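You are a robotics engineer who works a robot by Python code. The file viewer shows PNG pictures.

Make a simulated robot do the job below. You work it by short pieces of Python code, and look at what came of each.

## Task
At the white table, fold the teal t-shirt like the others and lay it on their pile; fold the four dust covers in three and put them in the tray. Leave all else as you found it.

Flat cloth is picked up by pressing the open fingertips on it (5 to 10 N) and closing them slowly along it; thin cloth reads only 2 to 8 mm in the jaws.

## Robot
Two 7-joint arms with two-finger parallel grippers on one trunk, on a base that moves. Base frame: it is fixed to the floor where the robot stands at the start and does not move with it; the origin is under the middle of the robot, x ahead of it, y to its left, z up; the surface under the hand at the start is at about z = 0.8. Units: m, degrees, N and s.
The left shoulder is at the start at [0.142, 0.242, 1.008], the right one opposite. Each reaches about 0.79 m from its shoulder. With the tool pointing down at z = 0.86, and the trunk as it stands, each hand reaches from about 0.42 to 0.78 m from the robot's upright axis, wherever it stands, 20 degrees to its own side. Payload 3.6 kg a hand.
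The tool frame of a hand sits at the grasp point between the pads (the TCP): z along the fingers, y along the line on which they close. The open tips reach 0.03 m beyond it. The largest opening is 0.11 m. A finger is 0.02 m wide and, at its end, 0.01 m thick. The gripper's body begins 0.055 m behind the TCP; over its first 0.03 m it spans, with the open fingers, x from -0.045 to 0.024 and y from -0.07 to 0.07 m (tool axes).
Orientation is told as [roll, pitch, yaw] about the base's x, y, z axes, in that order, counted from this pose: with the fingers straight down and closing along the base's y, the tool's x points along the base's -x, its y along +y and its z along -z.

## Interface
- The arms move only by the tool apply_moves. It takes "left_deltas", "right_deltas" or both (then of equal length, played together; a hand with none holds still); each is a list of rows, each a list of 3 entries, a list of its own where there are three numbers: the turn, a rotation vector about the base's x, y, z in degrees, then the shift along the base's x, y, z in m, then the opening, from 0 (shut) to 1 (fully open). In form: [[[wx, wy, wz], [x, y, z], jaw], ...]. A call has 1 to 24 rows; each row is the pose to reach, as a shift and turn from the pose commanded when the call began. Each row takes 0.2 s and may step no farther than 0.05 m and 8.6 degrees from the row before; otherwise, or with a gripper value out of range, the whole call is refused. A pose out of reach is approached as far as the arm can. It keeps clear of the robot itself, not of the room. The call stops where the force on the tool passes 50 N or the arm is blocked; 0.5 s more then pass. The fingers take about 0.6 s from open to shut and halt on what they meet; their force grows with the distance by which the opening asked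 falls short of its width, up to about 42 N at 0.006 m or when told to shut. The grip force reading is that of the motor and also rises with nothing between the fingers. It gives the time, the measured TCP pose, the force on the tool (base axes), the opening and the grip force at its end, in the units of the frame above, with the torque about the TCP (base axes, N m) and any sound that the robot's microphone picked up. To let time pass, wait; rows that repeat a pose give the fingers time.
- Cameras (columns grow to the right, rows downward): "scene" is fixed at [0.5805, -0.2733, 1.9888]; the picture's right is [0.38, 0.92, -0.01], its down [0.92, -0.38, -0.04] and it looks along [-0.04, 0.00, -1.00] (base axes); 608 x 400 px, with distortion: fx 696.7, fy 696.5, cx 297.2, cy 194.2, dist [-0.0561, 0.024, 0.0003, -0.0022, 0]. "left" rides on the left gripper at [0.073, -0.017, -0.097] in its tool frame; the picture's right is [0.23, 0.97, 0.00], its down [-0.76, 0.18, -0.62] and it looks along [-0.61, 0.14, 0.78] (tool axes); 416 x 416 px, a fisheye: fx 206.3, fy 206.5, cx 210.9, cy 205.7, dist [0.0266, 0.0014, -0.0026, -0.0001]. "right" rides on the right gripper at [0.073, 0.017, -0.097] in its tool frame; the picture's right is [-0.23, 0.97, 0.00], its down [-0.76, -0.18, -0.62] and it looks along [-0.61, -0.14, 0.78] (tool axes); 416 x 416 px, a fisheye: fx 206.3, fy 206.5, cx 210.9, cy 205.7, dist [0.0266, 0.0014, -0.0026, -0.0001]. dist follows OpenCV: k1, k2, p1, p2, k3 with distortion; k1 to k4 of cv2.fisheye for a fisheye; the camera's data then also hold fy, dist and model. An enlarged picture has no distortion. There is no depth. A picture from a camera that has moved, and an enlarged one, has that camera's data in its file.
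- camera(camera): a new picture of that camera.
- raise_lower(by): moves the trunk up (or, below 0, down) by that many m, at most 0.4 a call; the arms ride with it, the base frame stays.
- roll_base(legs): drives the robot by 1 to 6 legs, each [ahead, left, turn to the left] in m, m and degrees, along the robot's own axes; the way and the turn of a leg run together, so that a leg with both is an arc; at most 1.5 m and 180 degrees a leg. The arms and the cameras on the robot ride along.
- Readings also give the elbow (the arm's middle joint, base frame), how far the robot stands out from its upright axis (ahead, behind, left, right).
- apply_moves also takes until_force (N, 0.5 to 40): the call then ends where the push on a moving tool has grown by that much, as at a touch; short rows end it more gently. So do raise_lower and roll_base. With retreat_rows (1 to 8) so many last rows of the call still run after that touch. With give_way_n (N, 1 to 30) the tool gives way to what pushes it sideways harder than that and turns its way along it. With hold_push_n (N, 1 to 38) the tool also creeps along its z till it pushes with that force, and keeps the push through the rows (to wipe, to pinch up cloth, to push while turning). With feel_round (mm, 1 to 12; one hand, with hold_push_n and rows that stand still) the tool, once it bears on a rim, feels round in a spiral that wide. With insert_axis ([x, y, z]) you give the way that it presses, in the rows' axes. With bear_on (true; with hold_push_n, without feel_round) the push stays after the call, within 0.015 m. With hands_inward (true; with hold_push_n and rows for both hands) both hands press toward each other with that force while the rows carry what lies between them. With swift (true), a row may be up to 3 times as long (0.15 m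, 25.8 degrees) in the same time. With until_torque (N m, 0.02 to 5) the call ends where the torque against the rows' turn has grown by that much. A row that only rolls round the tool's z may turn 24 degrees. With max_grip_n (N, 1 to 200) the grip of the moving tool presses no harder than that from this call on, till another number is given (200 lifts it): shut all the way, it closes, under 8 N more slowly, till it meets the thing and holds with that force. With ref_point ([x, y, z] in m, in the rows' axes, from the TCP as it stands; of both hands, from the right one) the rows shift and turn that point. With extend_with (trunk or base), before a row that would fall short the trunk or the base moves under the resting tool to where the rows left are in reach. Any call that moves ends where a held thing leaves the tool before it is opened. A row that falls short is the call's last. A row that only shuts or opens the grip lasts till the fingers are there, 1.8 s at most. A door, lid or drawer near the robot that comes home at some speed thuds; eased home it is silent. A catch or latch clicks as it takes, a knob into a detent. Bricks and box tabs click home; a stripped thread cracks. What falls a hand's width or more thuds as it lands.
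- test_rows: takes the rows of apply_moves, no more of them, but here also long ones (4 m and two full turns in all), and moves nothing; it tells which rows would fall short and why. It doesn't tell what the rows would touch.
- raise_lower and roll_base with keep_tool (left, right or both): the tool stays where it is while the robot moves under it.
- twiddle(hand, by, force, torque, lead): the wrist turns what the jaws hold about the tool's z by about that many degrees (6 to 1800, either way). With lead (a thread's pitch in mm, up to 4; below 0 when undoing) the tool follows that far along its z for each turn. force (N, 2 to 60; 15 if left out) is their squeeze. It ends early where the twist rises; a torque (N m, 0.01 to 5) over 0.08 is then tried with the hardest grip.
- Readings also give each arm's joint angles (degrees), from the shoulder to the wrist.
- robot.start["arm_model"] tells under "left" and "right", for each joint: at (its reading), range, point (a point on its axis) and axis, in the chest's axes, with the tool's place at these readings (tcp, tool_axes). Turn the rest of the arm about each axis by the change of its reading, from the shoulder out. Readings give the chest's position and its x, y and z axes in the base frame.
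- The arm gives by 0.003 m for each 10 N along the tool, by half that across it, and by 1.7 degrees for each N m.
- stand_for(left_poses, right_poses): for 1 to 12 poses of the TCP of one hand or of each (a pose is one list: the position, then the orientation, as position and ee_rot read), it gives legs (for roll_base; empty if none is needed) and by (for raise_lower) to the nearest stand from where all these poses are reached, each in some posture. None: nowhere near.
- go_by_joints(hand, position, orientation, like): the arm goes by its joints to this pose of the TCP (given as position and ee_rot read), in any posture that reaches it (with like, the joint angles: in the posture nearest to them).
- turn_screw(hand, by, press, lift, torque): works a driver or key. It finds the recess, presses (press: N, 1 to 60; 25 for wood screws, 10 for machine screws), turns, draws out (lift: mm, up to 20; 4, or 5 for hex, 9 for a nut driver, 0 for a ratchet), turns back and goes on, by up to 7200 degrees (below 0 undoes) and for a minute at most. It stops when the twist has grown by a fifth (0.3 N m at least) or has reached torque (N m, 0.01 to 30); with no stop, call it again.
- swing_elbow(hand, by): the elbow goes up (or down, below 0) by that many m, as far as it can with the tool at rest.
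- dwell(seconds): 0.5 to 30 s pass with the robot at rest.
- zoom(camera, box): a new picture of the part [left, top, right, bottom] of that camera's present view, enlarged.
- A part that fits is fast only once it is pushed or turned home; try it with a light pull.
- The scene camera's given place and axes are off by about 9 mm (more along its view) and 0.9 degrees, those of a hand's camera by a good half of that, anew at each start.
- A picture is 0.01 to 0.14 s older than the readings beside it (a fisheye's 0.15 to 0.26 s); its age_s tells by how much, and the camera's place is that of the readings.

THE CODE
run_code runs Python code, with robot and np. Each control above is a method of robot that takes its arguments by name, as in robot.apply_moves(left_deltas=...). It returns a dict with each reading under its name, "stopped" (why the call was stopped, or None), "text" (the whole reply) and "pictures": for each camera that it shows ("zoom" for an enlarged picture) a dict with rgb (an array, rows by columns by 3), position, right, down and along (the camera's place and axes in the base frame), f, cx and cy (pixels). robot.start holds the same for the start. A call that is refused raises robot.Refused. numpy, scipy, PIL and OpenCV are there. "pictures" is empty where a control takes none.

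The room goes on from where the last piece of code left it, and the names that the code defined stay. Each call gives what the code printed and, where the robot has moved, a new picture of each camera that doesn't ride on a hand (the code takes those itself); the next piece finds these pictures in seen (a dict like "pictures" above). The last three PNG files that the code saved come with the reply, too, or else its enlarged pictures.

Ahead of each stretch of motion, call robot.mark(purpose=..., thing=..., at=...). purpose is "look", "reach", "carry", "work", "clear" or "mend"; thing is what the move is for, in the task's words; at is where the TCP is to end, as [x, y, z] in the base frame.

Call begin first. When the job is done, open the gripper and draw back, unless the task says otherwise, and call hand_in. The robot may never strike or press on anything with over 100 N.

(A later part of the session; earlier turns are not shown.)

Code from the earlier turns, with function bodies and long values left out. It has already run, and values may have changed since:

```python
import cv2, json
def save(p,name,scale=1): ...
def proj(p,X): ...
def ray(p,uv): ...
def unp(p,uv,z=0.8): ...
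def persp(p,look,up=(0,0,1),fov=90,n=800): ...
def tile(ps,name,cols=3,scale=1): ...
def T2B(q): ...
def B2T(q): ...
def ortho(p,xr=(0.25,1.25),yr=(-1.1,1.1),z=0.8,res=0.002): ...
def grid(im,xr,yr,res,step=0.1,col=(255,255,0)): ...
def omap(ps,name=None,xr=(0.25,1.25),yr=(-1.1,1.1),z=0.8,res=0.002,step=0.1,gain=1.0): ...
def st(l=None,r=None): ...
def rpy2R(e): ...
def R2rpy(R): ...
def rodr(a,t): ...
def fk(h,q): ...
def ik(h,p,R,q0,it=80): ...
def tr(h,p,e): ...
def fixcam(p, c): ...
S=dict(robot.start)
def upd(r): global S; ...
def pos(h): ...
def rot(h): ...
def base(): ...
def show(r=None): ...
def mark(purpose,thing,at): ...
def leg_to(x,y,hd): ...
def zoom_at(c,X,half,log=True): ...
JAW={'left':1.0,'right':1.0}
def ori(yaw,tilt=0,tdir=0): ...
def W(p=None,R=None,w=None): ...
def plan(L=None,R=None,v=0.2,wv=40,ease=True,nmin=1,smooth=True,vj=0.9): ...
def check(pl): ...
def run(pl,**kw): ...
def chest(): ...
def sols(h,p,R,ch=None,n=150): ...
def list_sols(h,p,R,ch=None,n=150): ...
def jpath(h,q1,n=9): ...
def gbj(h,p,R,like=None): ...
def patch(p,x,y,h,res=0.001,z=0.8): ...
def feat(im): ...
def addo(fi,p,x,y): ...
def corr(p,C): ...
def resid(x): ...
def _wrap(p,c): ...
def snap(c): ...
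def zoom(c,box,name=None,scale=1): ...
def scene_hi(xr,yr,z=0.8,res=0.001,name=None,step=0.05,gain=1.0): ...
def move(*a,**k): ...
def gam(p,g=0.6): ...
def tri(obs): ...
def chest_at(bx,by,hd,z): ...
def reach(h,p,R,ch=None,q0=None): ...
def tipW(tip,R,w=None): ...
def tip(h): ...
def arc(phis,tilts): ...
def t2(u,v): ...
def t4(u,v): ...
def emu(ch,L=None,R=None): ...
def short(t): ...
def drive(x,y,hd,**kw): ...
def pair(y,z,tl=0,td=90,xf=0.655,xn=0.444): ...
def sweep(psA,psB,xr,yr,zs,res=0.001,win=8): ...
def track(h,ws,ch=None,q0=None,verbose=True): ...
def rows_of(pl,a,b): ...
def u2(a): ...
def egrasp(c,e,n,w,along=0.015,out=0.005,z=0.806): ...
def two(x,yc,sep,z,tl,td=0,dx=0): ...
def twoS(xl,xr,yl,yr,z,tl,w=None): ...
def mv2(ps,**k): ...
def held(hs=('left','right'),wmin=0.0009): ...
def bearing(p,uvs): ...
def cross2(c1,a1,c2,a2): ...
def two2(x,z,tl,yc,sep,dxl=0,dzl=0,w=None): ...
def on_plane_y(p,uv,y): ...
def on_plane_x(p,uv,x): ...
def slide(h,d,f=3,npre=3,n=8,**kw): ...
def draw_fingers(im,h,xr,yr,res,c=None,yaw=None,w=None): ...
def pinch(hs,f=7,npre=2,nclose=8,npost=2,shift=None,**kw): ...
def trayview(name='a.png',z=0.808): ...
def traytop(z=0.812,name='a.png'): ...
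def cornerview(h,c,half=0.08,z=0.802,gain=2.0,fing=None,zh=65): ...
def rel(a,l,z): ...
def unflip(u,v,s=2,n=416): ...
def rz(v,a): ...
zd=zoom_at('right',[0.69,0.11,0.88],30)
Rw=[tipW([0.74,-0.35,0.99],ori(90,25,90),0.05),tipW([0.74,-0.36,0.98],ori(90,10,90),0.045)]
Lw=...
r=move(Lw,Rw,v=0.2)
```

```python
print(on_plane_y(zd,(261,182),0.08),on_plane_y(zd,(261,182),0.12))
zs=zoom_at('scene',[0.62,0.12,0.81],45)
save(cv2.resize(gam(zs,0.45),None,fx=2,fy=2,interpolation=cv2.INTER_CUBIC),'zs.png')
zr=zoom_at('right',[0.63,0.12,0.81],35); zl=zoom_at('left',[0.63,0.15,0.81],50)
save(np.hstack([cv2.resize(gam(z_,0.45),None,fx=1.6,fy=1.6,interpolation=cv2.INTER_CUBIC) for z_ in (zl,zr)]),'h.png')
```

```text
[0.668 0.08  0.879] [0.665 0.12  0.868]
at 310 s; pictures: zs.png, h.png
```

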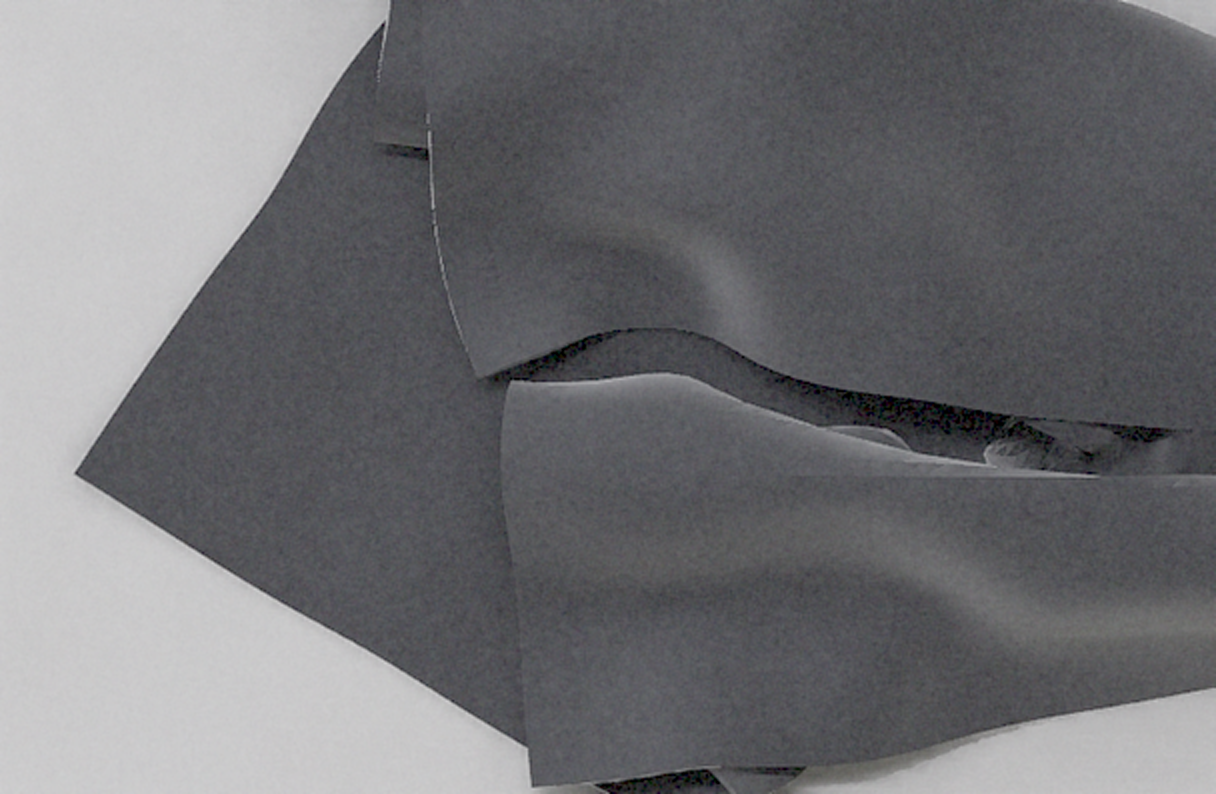

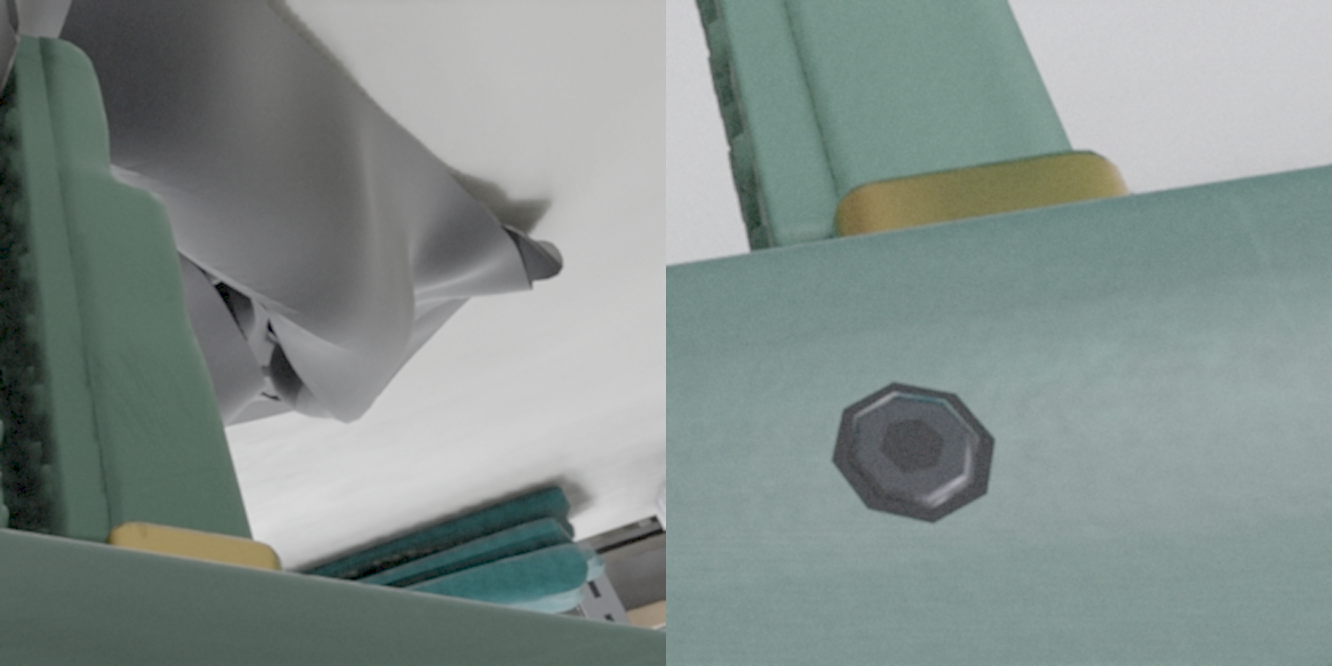

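```python
c2,e=tri([(zs,(533/2,786/2)),(zl,(532/1.6,288/1.6))]); print('C2',c2,e)
print('ridge',tri([(zs,(510/2,381/2)),(zl,(350/1.6,421/1.6))]))
print('C1',tri([(zs,(479/2,377/2)),(zl,(300/1.6,412/1.6))]))
hp=np.array([0.685,0.105,0.885])
move(None,[tipW([0.72,-0.10,0.93],ori(90,3,90),0.045),tipW(hp,ori(88),0.045)],dry=True)
```

```text
C2 [0.688  0.1167 0.8135] [0.0021, 0.0021]
ridge (array([0.6177, 0.1095, 0.8295]), [0.0043, 0.0043])
C1 (array([0.6105, 0.1052, 0.8202]), [0.0021, 0.0021])
14 rows: every row is in reach
at 310 s; pictures: scene
```

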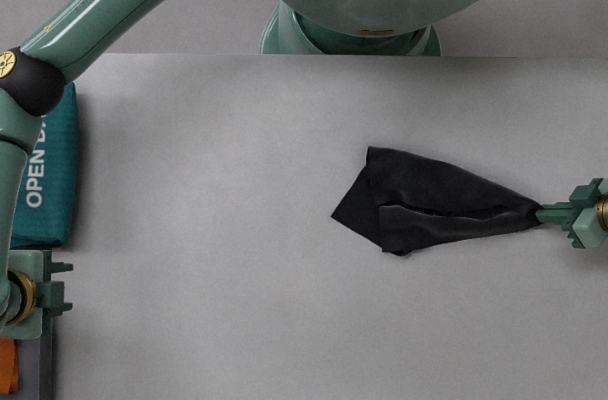

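```python
hp=np.array([0.685,0.095,0.865])
mark('reach','grey dust cover',hp+[0,0,0.03])
move(None,[tipW([0.715,-0.10,0.91],ori(90,3,90),0.045),tipW(hp,ori(88),0.045)],v=0.25)
zr=zoom_at('right',[0.665,0.12,0.812],75)
save(cv2.resize(gam(zr,0.45),None,fx=2.2,fy=2.2,interpolation=cv2.INTER_CUBIC),'zr.png')
a,b=cornerview('right',(0.66,0.12),z=0.813,gain=2.4)
save(a,'cv.png')
```

```text
at 313 s; pictures: scene, zr.png, cv.png
```

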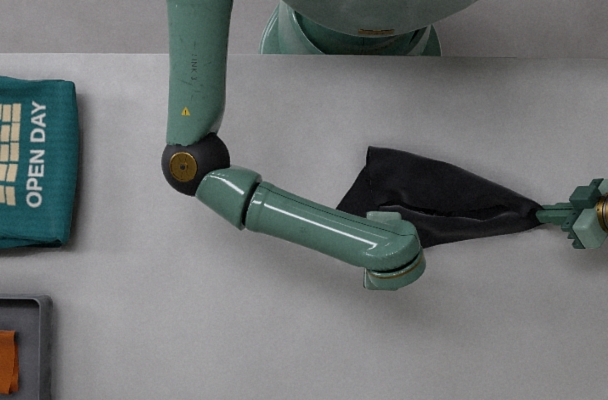

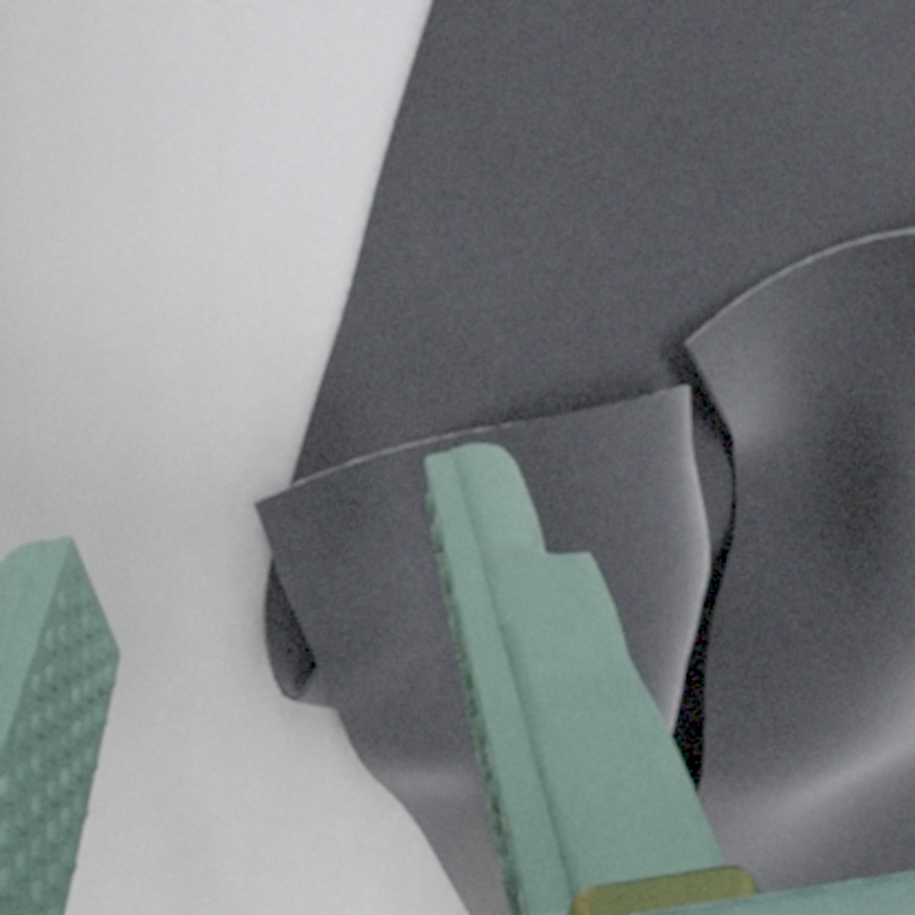

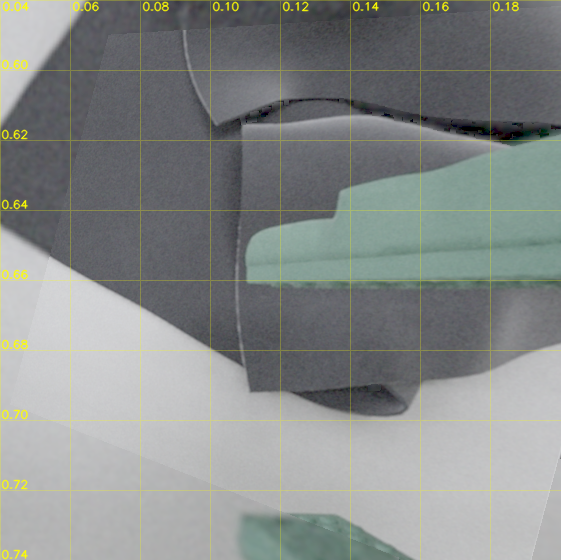

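```python
zD=zoom_at('right',[0.635,0.035,0.801],40)
def refine(p,uv,win=6):
    g=p['rgb'].mean(-1).astype(np.float32); c=np.array([[uv]],np.float32)
    cv2.cornerSubPix(g,c,(win,win),(-1,-1),(3,40,0.001)); return c[0,0]
def onz(p,uv,z):
    d=B2T(ray(p,uv))[0]; c=B2T(p['position']); return np.round(c+d*(z-c[2])/d[2],4)
g=zD['rgb'].mean(-1); m=g<(g.min()+g.max())/2
save(gam(zD,0.5),'zD.png')
print('scene D',onz(zs,(76/2,472/2),0.801))
for nm,us,ur in [('C2',(533,786),(256,503)),('ridge',(510,381),(690,386)),('C1',(479,377),(685,343))]:
    print(nm,tri([(zs,(us[0]/2,us[1]/2)),(zr,(ur[0]/2.2,ur[1]/2.2))]))
im=omap([snap('right'),zD,zr],'o.png',(0.56,0.72),(0.0,0.16),z=0.801,res=0.0002,step=0.01,gain=2.4)
```

```text
scene D [0.6318 0.0296 0.801 ]
C2 (array([0.6921, 0.1179, 0.8008]), [0.0015, 0.0015])
ridge (array([0.6132, 0.1124, 0.8067]), [0.0002, 0.0002])
C1 (array([0.6123, 0.107 , 0.801 ]), [0.0001, 0.0001])
at 313 s; pictures: zD.png, o.png
```

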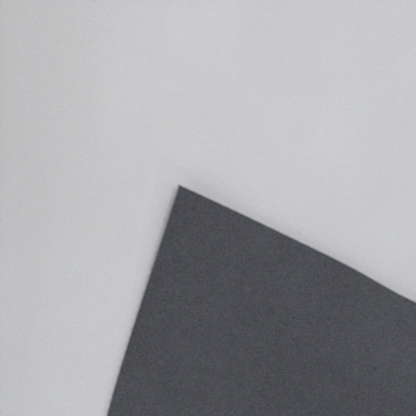

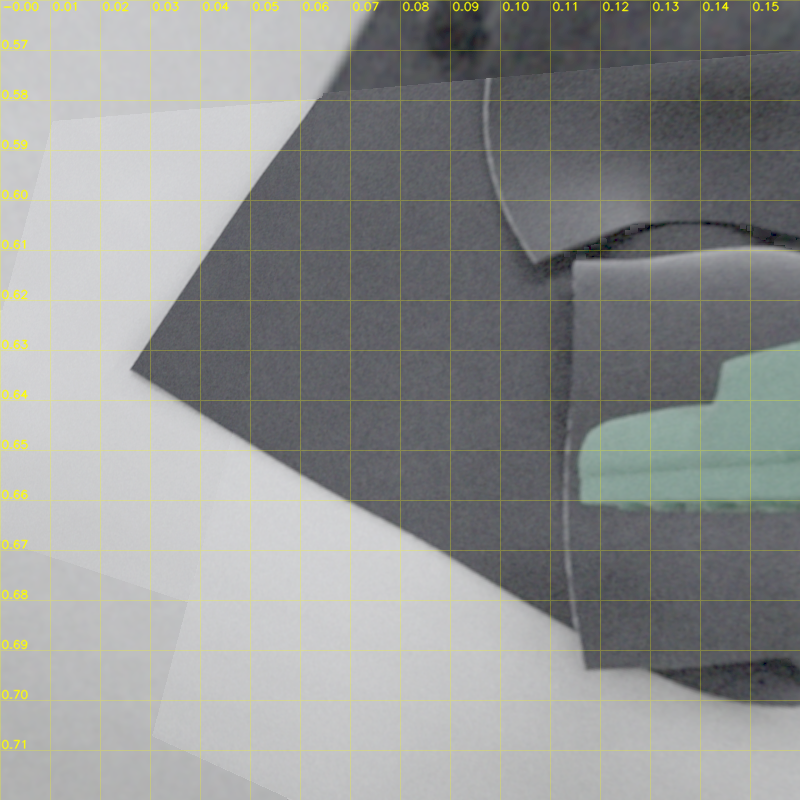

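```python
tp=np.array([0.6965,0.111,0.822])
mark('reach','grey dust cover',tp+[0,0,0.01])
move(None,[tipW(tp,ori(60),0.0)],v=0.1)
pr=snap('right'); zr=zoom_at('right',[0.69,0.112,0.805],40)
xr,yr=(0.66,0.73),(0.075,0.145)
ims=[]
for z in (0.801,0.806):
    im=omap([pr,zr],None,xr,yr,z=z,res=0.000125,step=0.01,gain=2.4); ims.append(draw_fingers(im,'right',xr,yr,0.000125,w=0.0))
tile(ims+[gam(zr,0.45)],'cv.png',3,1.0); print(tip('right'))
```

```text
[0.69705445 0.11108217 0.82180023]
at 314 s; pictures: scene, cv.png
```

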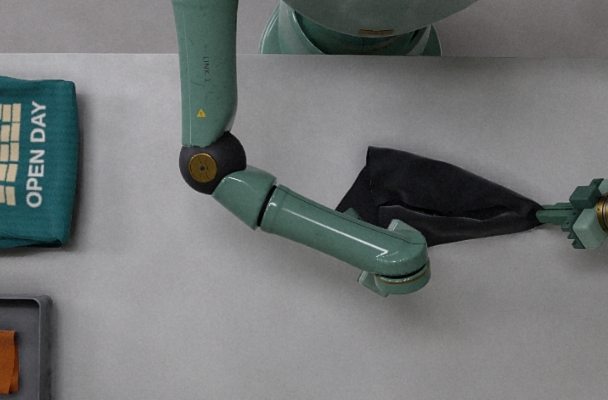

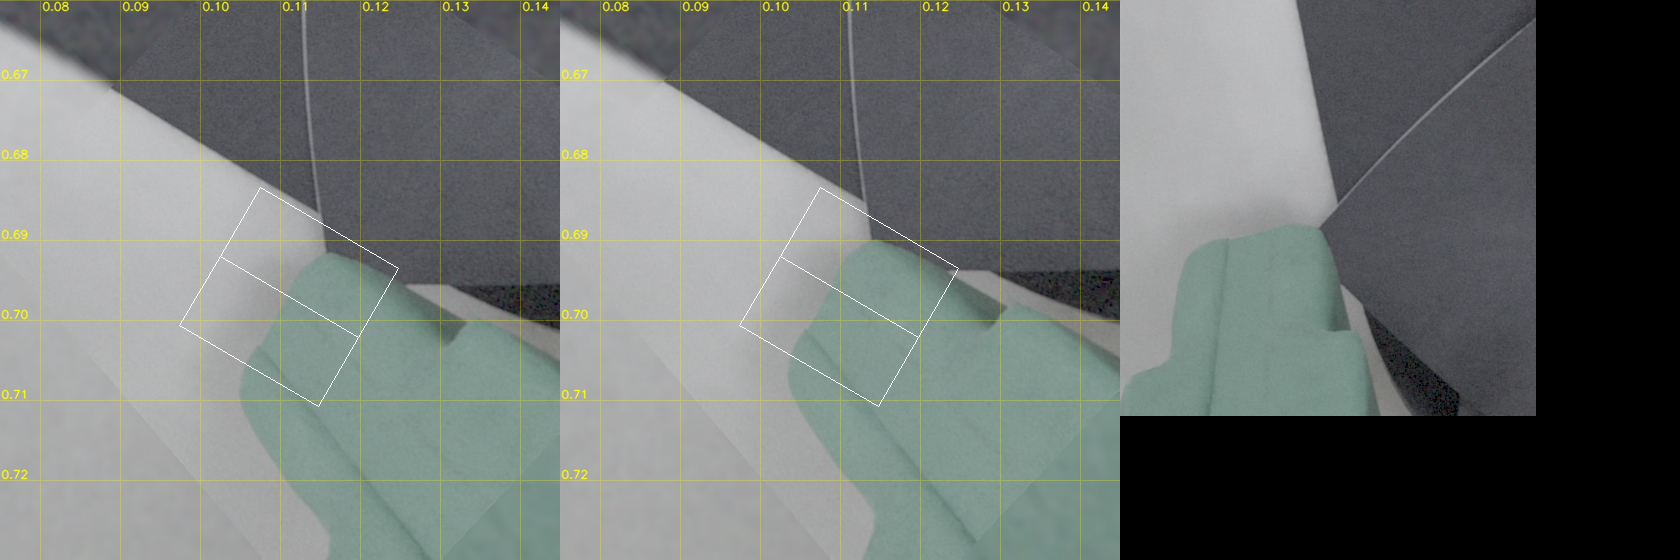

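```python
mark('work','grey dust cover',[0.772,0.135,0.833])
move(None,[tipW([0.6958,0.1113,0.8045],ori(60),0.0)],v=0.06)
r=slide('right',[0.074,0.024,0],f=5,npre=3,n=4)
show(r)
move(None,[tipW([0.768,0.136,0.82],ori(64),0.005),tipW([0.752,0.14,0.855],ori(80),0.042)],v=0.12)
a,b=cornerview('right',(0.72,0.14),gain=2.4)
tile([a,b],'cv.png',2,1.0); print(S['left_width'])
```

```text
left [0.6195 0.3952 0.8562] [  22.2  -20.6 -139. ] w 0.0028 g 12.0 F [-0.2  0.  -0.1] q [  40   58  -28  106  123 -104  -72] elb [0.36 0.6  0.98]
right [0.7689 0.1353 0.832 ] [ 0.4 -0.4 60. ] w 0.0 g 32.8 F [-0.8  0.9  3.8] q [  86  -10  -74   38  100 -106   20] elb [ 0.55 -0.06  1.04]
base [0.166 0.099 0.9  ] chest [0.238 0.1   1.125] pitch 12.0 travel [-0.238, 0.525] out [0.66, 0.32, 0.58, 0.3] t 317.1
0.0028
at 318 s; pictures: scene, cv.png
```

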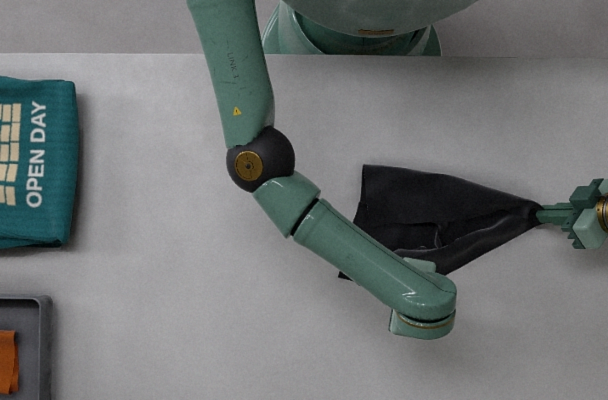

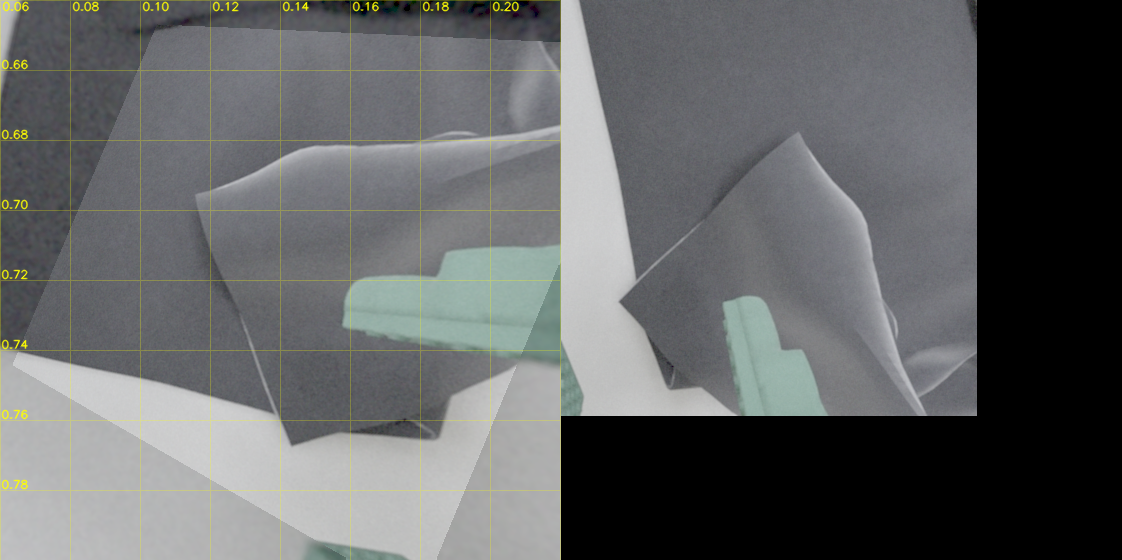

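```python
pr=snap('right'); z1=zoom_at('right',[0.70,0.07,0.801],70)
im=omap([snap('scene'),pr,z1],'o.png',(0.52,0.82),(0.0,0.30),z=0.802,res=0.0004,step=0.02,gain=2.4)
```

```text
at 318 s; pictures: o.png
```

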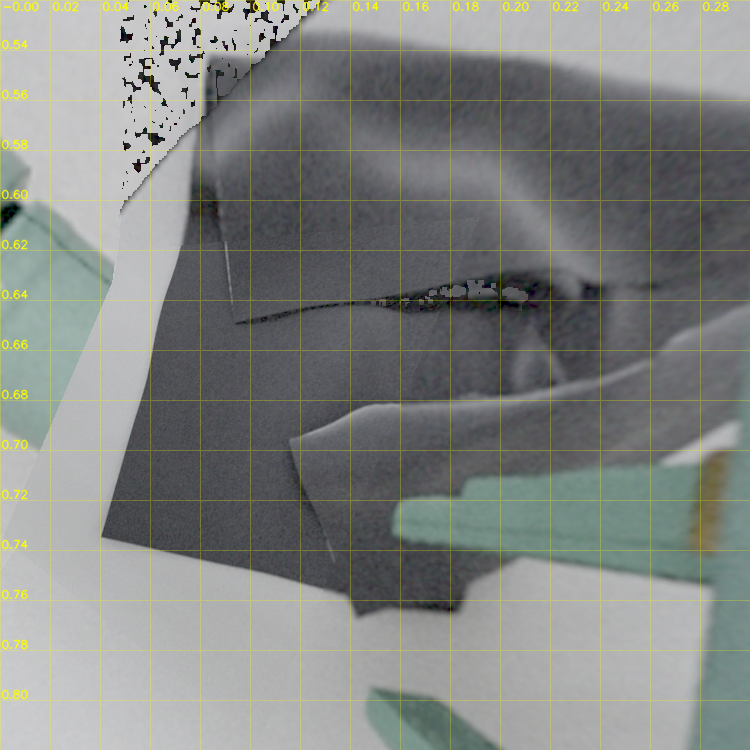

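```python
mark('reach','grey dust cover',[0.7685,0.1405,0.852])
Lw=[tipW([0.62,0.382,0.822],ori(-135,28,-90),0.022),tipW([0.635,0.385,0.875],ori(-128,18,-90),0.022),tipW([0.745,0.22,0.875],ori(-106,3,-90),0.008),tipW([0.7685,0.1405,0.822],ori(-102),0.0)]
Rw=[tipW([0.735,0.12,0.858],ori(80,5,60),0.03),tipW([0.70,0.075,0.85],ori(78,16,60),0.012),tipW([0.685,0.068,0.835],ori(78,22,78),0.0),tipW([0.682,0.068,0.822],ori(78,22,78),0.0)]
r=move(Lw,Rw,v=0.2)
pl=snap('left'); zl=zoom_at('left',[0.765,0.14,0.805],45)
xr,yr=(0.73,0.80),(0.105,0.175); ims=[]
for z in (0.801,0.806):
    im=omap([pl,zl],None,xr,yr,z=z,res=0.000125,step=0.01,gain=2.4); ims.append(draw_fingers(im,'left',xr,yr,0.000125,w=0.0))
tile(ims+[gam(zl,0.45)],'cv.png',3,1.0); print(tip('left'),tip('right'))
```

```text
[0.7683904  0.140446   0.82210023] [0.68206726 0.06734746 0.82244581]
at 322 s; pictures: scene, cv.png
```

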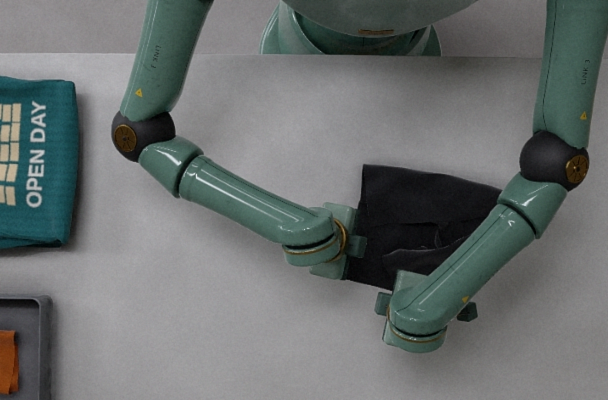

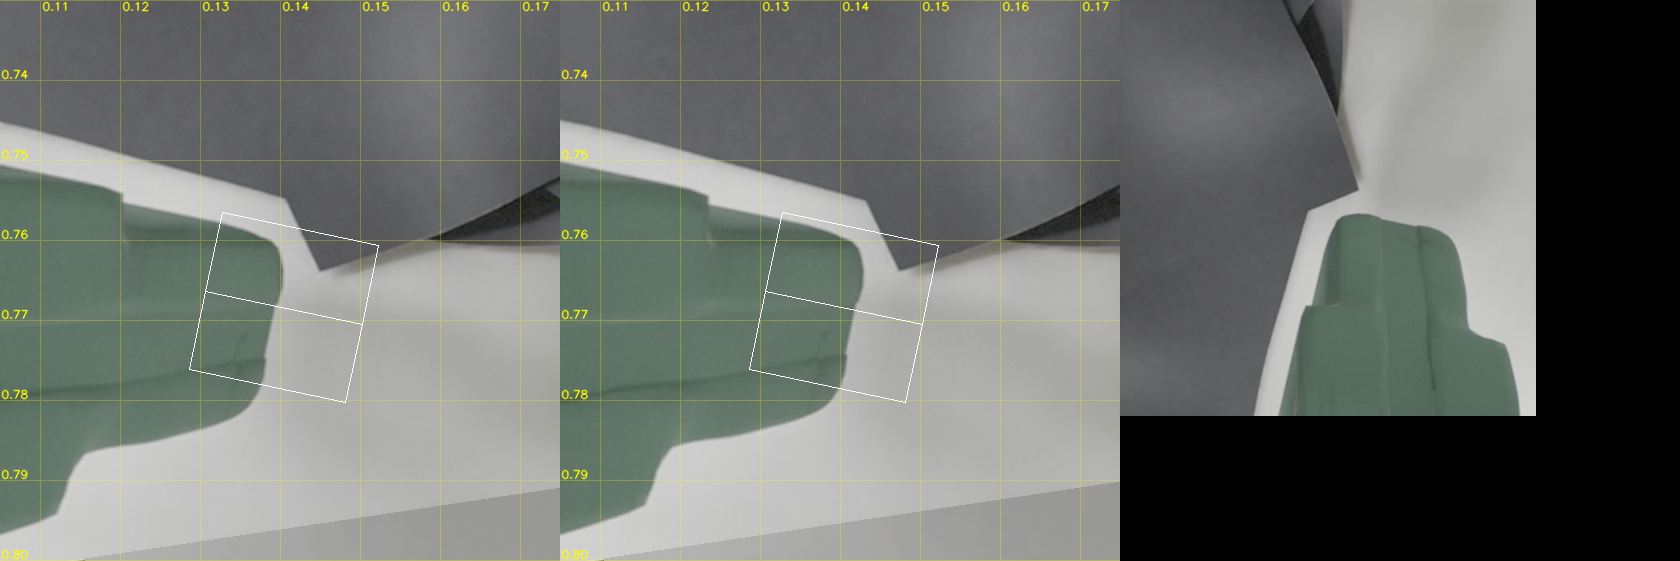

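```python
d=np.array([-0.115,-0.105,0])
move(None,[tipW([0.682,0.068,0.808],ori(78,22,78),0.0),tipW(np.array([0.682,0.068,0.808])+d,ori(78,22,78),0.0)],dry=True)
mark('work','grey dust cover',np.array([0.682,0.057,0.835])+d)
move([tipW([0.7667,0.144,0.804],ori(-102),0.0)],[tipW([0.682,0.068,0.8085],ori(78,22,78),0.0)],v=0.06)
def slide2(ds,f=4,npre=3,n=6,**kw):
    k={}
    s=np.sin(np.linspace(0,np.pi/2,n+1)[1:])**2
    for h,dd in ds.items():
        dd=T2B(dd); k[h+'_deltas']=[[[0,0,0],[0,0,0],JAW[h]]]*npre+[[[0,0,0],[float(x) for x in dd*a],JAW[h]] for a in s]
    return upd(robot.apply_moves(**k,hold_push_n=f,**kw))
r=slide2({'left':[0,0,0],'right':d},f=5,npre=3,n=7)
show(r)
pl=snap('left'); pr=snap('right')
save(np.hstack([gam(zoom_at('left',[0.72,0.14,0.805],110),0.45),gam(pr,0.5)]),'h.png')
im=omap([snap('scene'),pr,pl],'o.png',(0.42,0.82),(-0.12,0.38),z=0.802,res=0.0006,step=0.05,gain=2.4)
```

```text
7 rows: every row is in reach
left [0.7655 0.1437 0.8311] [ 3.000e-01 -1.000e-01 -1.019e+02] w 0.0 g 32.8 F [-1.  -0.1  5.8] q [  80    2  -66   55   97 -116  -18] elb [0.55 0.33 1.01]
right [ 0.5677 -0.0391  0.832 ] [ -0.7 -23.2  78.3] w 0.0 g 32.4 F [ 6.3  4.4 31.4] q [ 56  52 -61 128  93 -90  16] elb [ 0.42 -0.37  0.98]
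base [0.166 0.099 0.9  ] chest [0.236 0.101 1.126] pitch 11.9 travel [-0.238, 0.525] out [0.66, 0.32, 0.31, 0.54] t 324.9
at 325 s; pictures: scene, h.png, o.png
```

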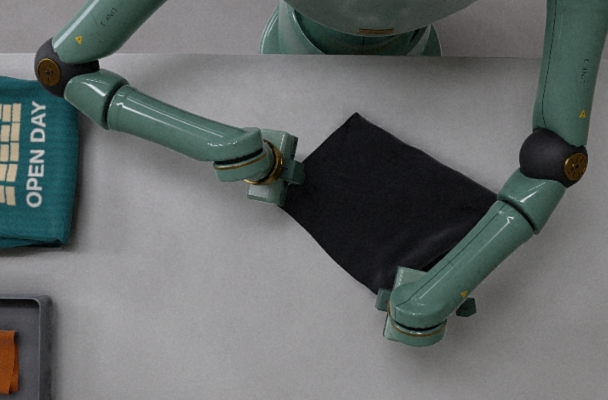

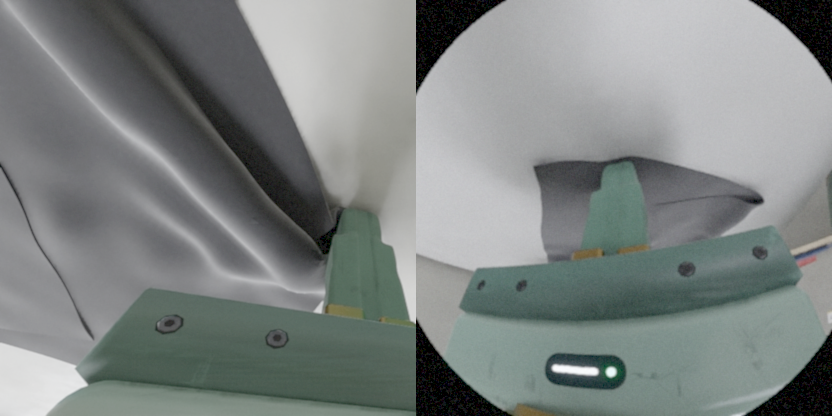

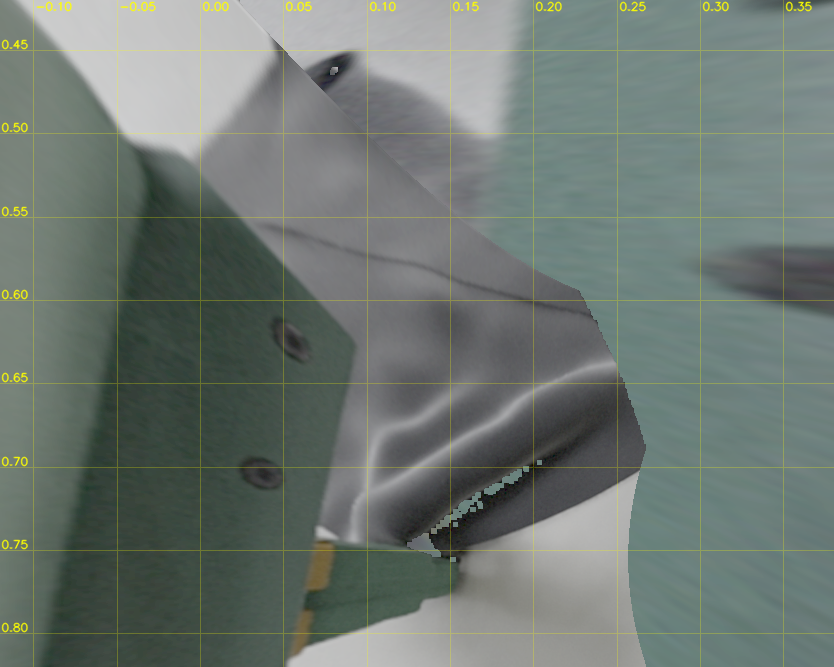

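```python
mark('reach','grey dust cover',[0.745,0.135,0.885])
r=move([tipW([0.765,0.144,0.825],ori(-104),0.005),tipW([0.752,0.145,0.86],ori(-125),0.042)],[tipW([0.572,-0.03,0.825],ori(78,18,78),0.005),tipW([0.60,-0.05,0.86],ori(75),0.042)],v=0.12)
a,b=cornerview('left',(0.73,0.13),gain=2.4); c,d=cornerview('right',(0.60,-0.03),gain=2.4)
tile([a,b,c,d],'cv.png',2,1.0)
```

```text
at 327 s; pictures: scene, cv.png
```

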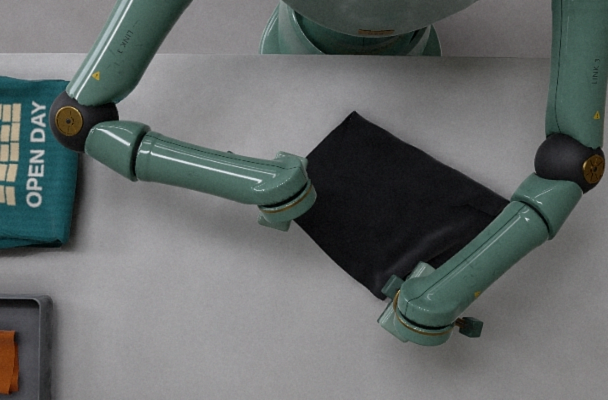

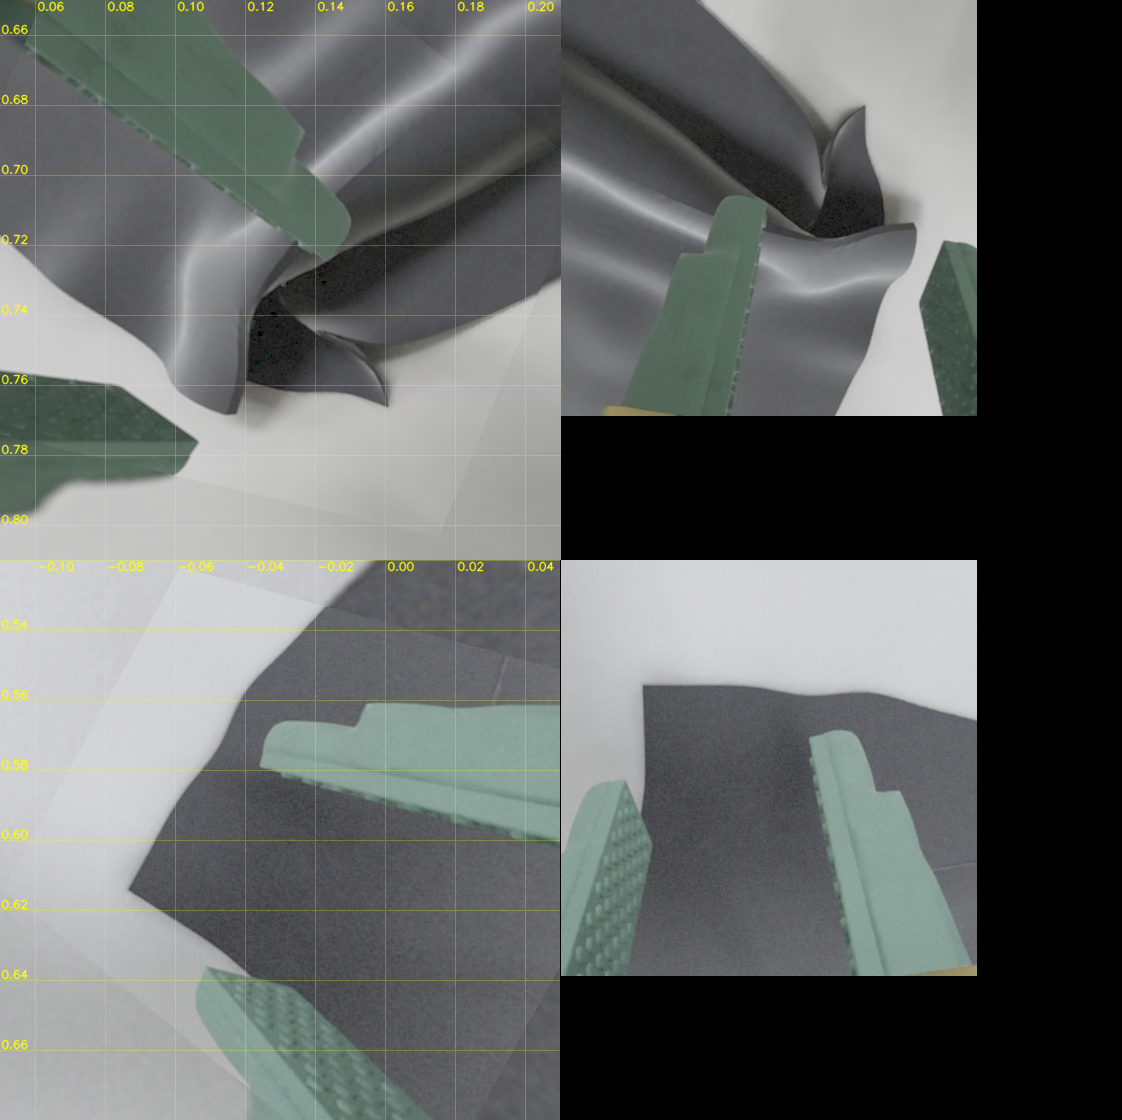

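```python
zA=zoom_at('left',[0.75,0.145,0.81],40)
gr=egrasp((0.614,-0.073),56,146,0.042,along=0.018,out=-0.005)
r=move([tipW([0.754,0.164,0.838],ori(-135),0.034)],[tipW(gr+[0,0,0.025],ori(56),0.042)],v=0.1)
zB=zoom_at('left',[0.75,0.145,0.81],48)
c,d=cornerview('right',(0.60,-0.05),gain=2.4,fing=(gr,56,0.042))
save(np.hstack([cv2.resize(gam(z_,0.42),None,fx=2,fy=2,interpolation=cv2.INTER_CUBIC) for z_ in (zA,zB)]),'h.png'); save(c,'cv.png')
```

```text
at 328 s; pictures: scene, h.png, cv.png
```

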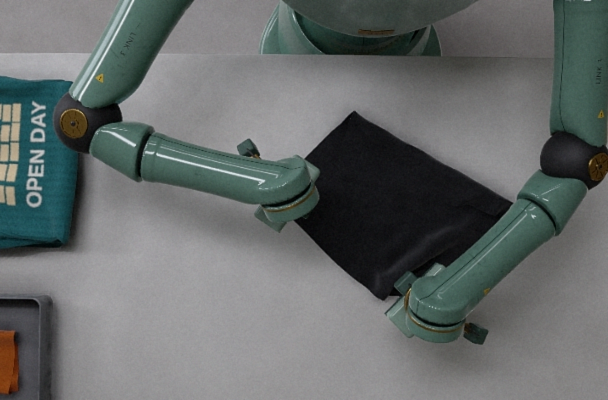

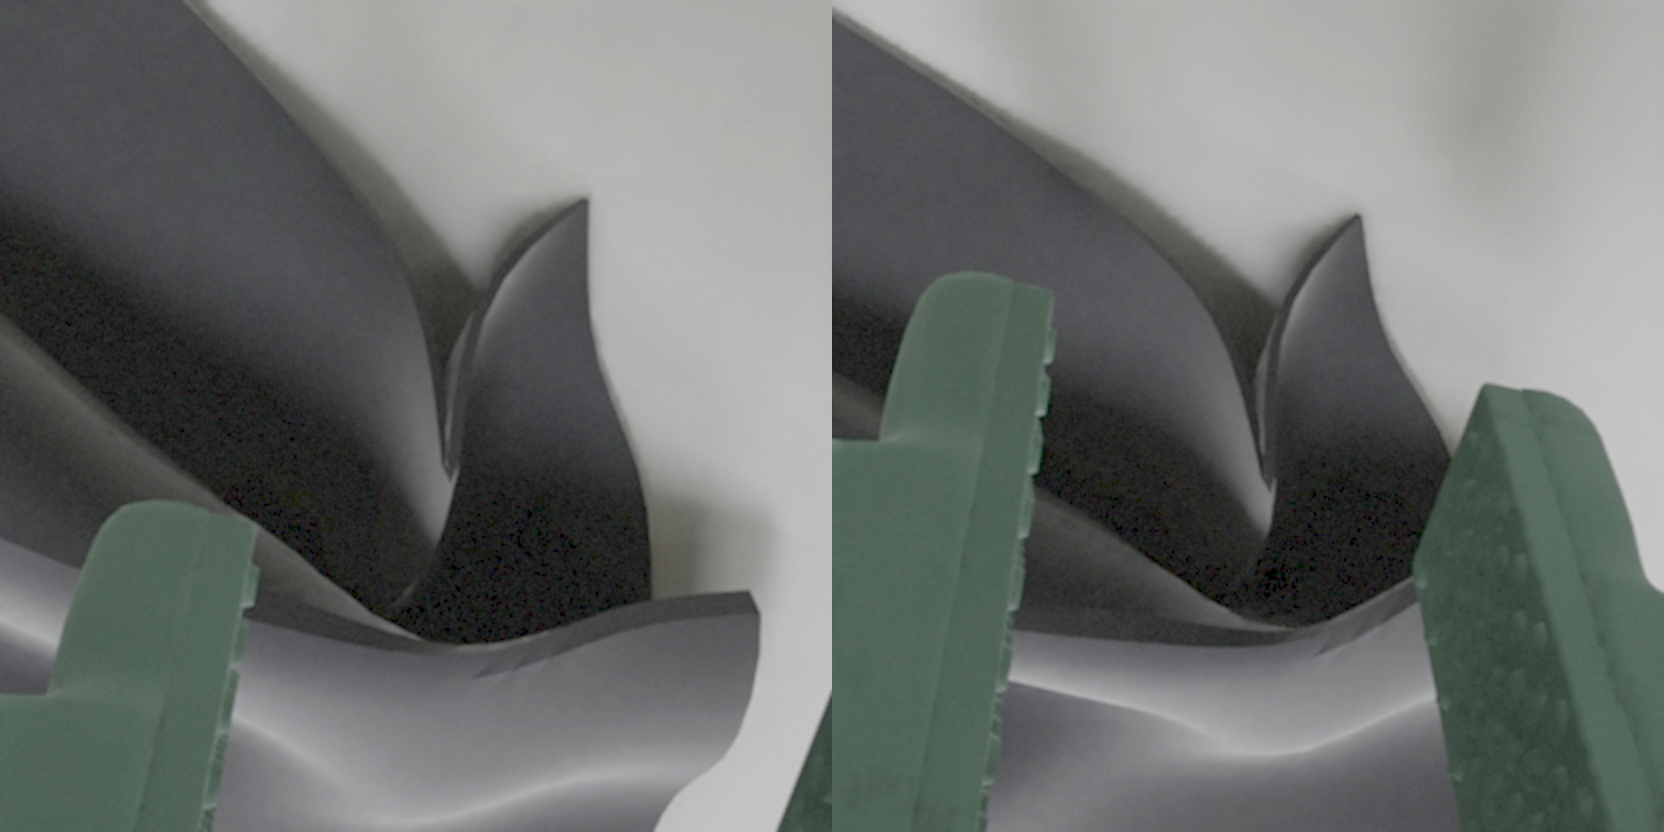

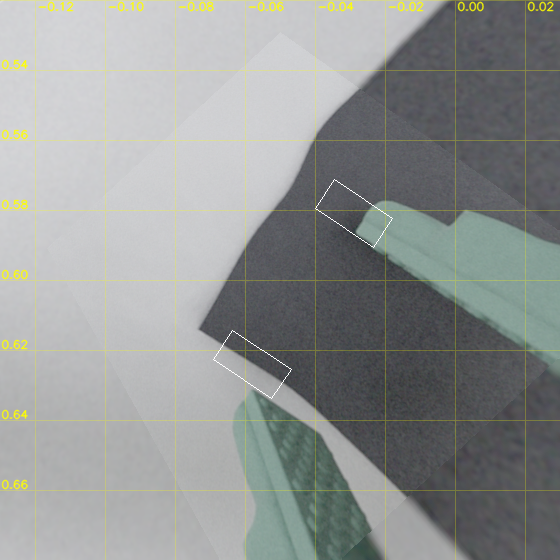

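```python
for nm,ua,ub in [('tip',(586,200),(528,215)),('crest',(452,475),(437,482)),('crest2',(440,545),(432,545)),('big',(475,678),(485,656))]:
    print(nm,tri([(zA,(ua[0]/2,ua[1]/2)),(zB,(ub[0]/2,ub[1]/2))]))
print(B2T(zA['position']),B2T(zB['position']))
a,b=cornerview('left',(0.75,0.15),half=0.04,gain=2.4,fing=([0.753,0.156,0.8],-135,0.03)); save(a,'cv.png')
```

```text
tip (array([0.7658, 0.1595, 0.7983]), [0.0002, 0.0002])
crest (array([0.7475, 0.1477, 0.8187]), [0.0003, 0.0003])
crest2 (array([0.7446, 0.1437, 0.8227]), [0.0005, 0.0005])
big (array([0.7439, 0.1326, 0.8283]), [0.0001, 0.0001])
[0.77760913 0.21642797 0.98403612] [0.78924678 0.23008326 0.96333612]
at 328 s; pictures: cv.png
```

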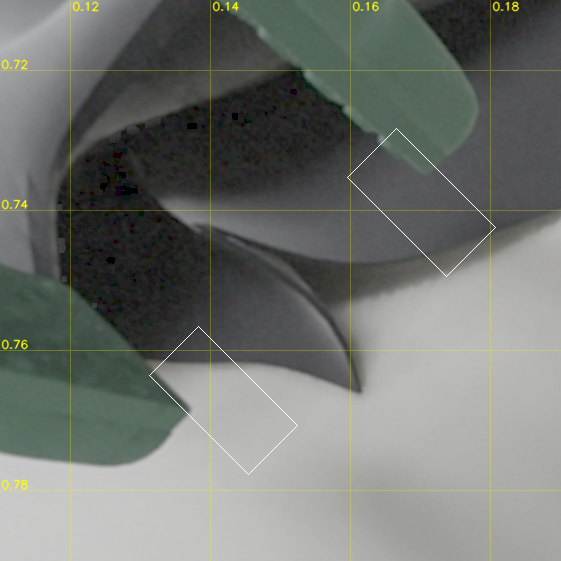

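```python
gr=egrasp((0.614,-0.073),56,146,0.042,along=0.018,out=-0.0065)
gl=np.array([0.7535,0.1575,0.807])
move([tipW(gl+[0.001,0.003,0.02],ori(-124),0.027),tipW(gl,ori(-122),0.027)],[tipW(gr+[0,0,0.015],ori(56),0.042),tipW(gr,ori(56),0.042)],v=0.08)
mark('work','grey dust cover',gl+[0,0,0.025])
r=pinch(['left','right'],f=6)
show(r)
save(np.hstack([gam(zoom_at('left',tip('left'),70),0.45),gam(zoom_at('right',tip('right'),70),0.45)]),'hands.png')
```

```text
left [0.7538 0.1574 0.8314] [   0.3   -0.3 -122. ] w 0.0025 g 9.6 F [-0.7 -0.6  5.5] q [  77    7  -64   63   99 -120  -33] elb [0.54 0.36 1.  ]
right [ 0.6008 -0.0427  0.8322] [ 0.  -0.2 56.3] w 0.0025 g 12.5 F [-0.4  0.2  6.2] q [  77   40  -79  116  108 -114   56] elb [ 0.5  -0.31  1.01]
base [0.166 0.099 0.8  ] chest [0.237 0.1   1.124] pitch 12.1 travel [-0.238, 0.525] out [0.65, 0.32, 0.33, 0.48] t 337.9
at 338 s; pictures: scene, hands.png
```

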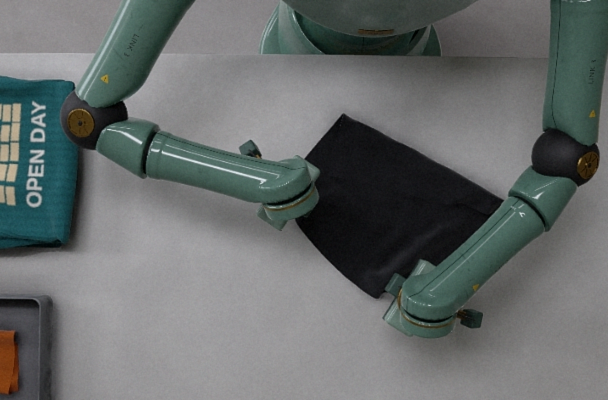

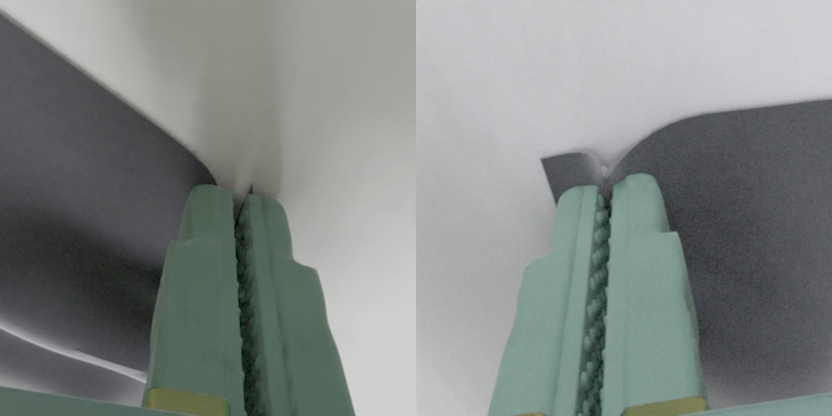

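```python
yc=0.09; sep=0.285
first=(tipW([0.735,0.168,0.90],ori(-118)),tipW([0.59,-0.045,0.90],ori(62)))
second=(tipW([0.65,0.21,1.06],ori(-102,12,0)),tipW([0.56,-0.05,1.06],ori(78,15,0)))
for x,tl in ((0.50,30),(0.50,20),(0.53,25),(0.48,30)):
    seq=[first,second,two2(x,1.15,tl,yc,sep)]
    print(x,tl); mv2(seq,dry=True)
lay=[two2(0.52,1.10,22,yc,sep),two2(0.62,1.02,15,yc,sep),two2(0.74,0.915,10,yc,sep),two2(0.825,0.84,8,yc,sep),two2(0.85,0.815,8,yc,sep)]
track('left',[p[0] for p in seq+lay]); track('right',[p[1] for p in seq+lay])
print(short(emu(chest(),[p[0] for p in lay],[p[1] for p in lay])))
```

```text
0.5 30
13 rows: every row is in reach
0.5 20
13 rows: every row is in reach
0.53 25
13 rows: every row is in reach
0.48 30
14 rows: every row is in reach
([87, 12, -66, 75, 119, -134, -12], 0.0)
([112, 29, -73, 107, 143, -134, 25], 0.0)
([145, 37, -70, 138, 161, -124, 57], 0.0)
([131, 38, -74, 135, 152, -124, 53], 0.0)
([109, 36, -75, 121, 135, -127, 38], 0.0)
([88, 26, -68, 91, 112, -125, 12], 0.0)
([82, 12, -61, 57, 92, -113, -17], 0.0)
([84, 5, -61, 40, 86, -103, -29], 0.0)
([91, 41, -78, 122, 128, -122, 60], 0.0)
([117, 43, -72, 131, 150, -130, 60], 0.0)
([146, 43, -70, 140, 164, -126, 57], 0.0)
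([132, 44, -73, 138, 155, -126, 52], 0.0)
([108, 42, -74, 124, 136, -128, 37], 0.0)
([87, 32, -67, 94, 113, -125, 11], 0.0)
([81, 17, -60, 62, 94, -114, -16], 0.0)
([82, 12, -59, 47, 87, -106, -27], 0.0)
ok
at 338 s; pictures: scene
```

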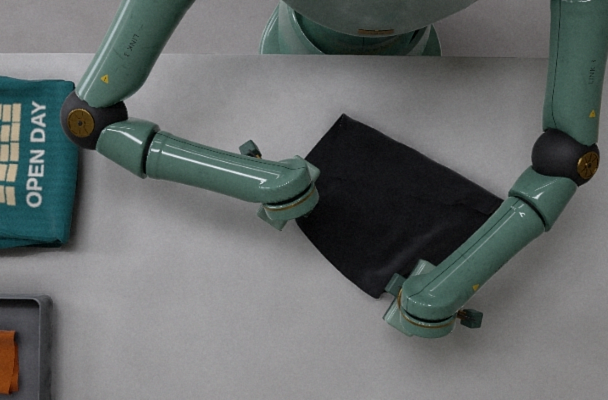

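```python
second=(tipW([0.66,0.21,1.08],ori(-102,12,0)),tipW([0.57,-0.05,1.08],ori(78,15,0)))
mark('work','grey dust cover',[0.49,yc,1.18])
r=mv2([first,second,two2(0.505,1.16,22,yc,0.29)],v=0.22); held(); show(r)
pl=snap('left'); pr=snap('right')
save(np.hstack([gam(pl,0.5),gam(pr,0.5)]),'h.png')
save(gam(zoom_at('scene',[0.505,yc,1.1],100),0.55),'zs.png')
```

```text
left [0.4945 0.2355 1.1845] [ 21.9   0.2 -89.9] w 0.0025 g 9.4 F [-0.  -0.2  0.3] q [ 144   38  -75  129  163 -125   48] elb [0.44 0.52 1.3 ]
right [ 0.4948 -0.0549  1.1848] [-21.8  -0.1  89.7] w 0.0025 g 11.9 F [ 0.6 -0.2 -0.2] q [ 149   45  -80  131  164 -122   44] elb [ 0.43 -0.34  1.3 ]
base [0.166 0.099 0.9  ] chest [0.238 0.1   1.124] pitch 12.1 travel [-0.238, 0.525] out [0.37, 0.32, 0.48, 0.5] t 341.0
at 342 s; pictures: scene, h.png, zs.png
```

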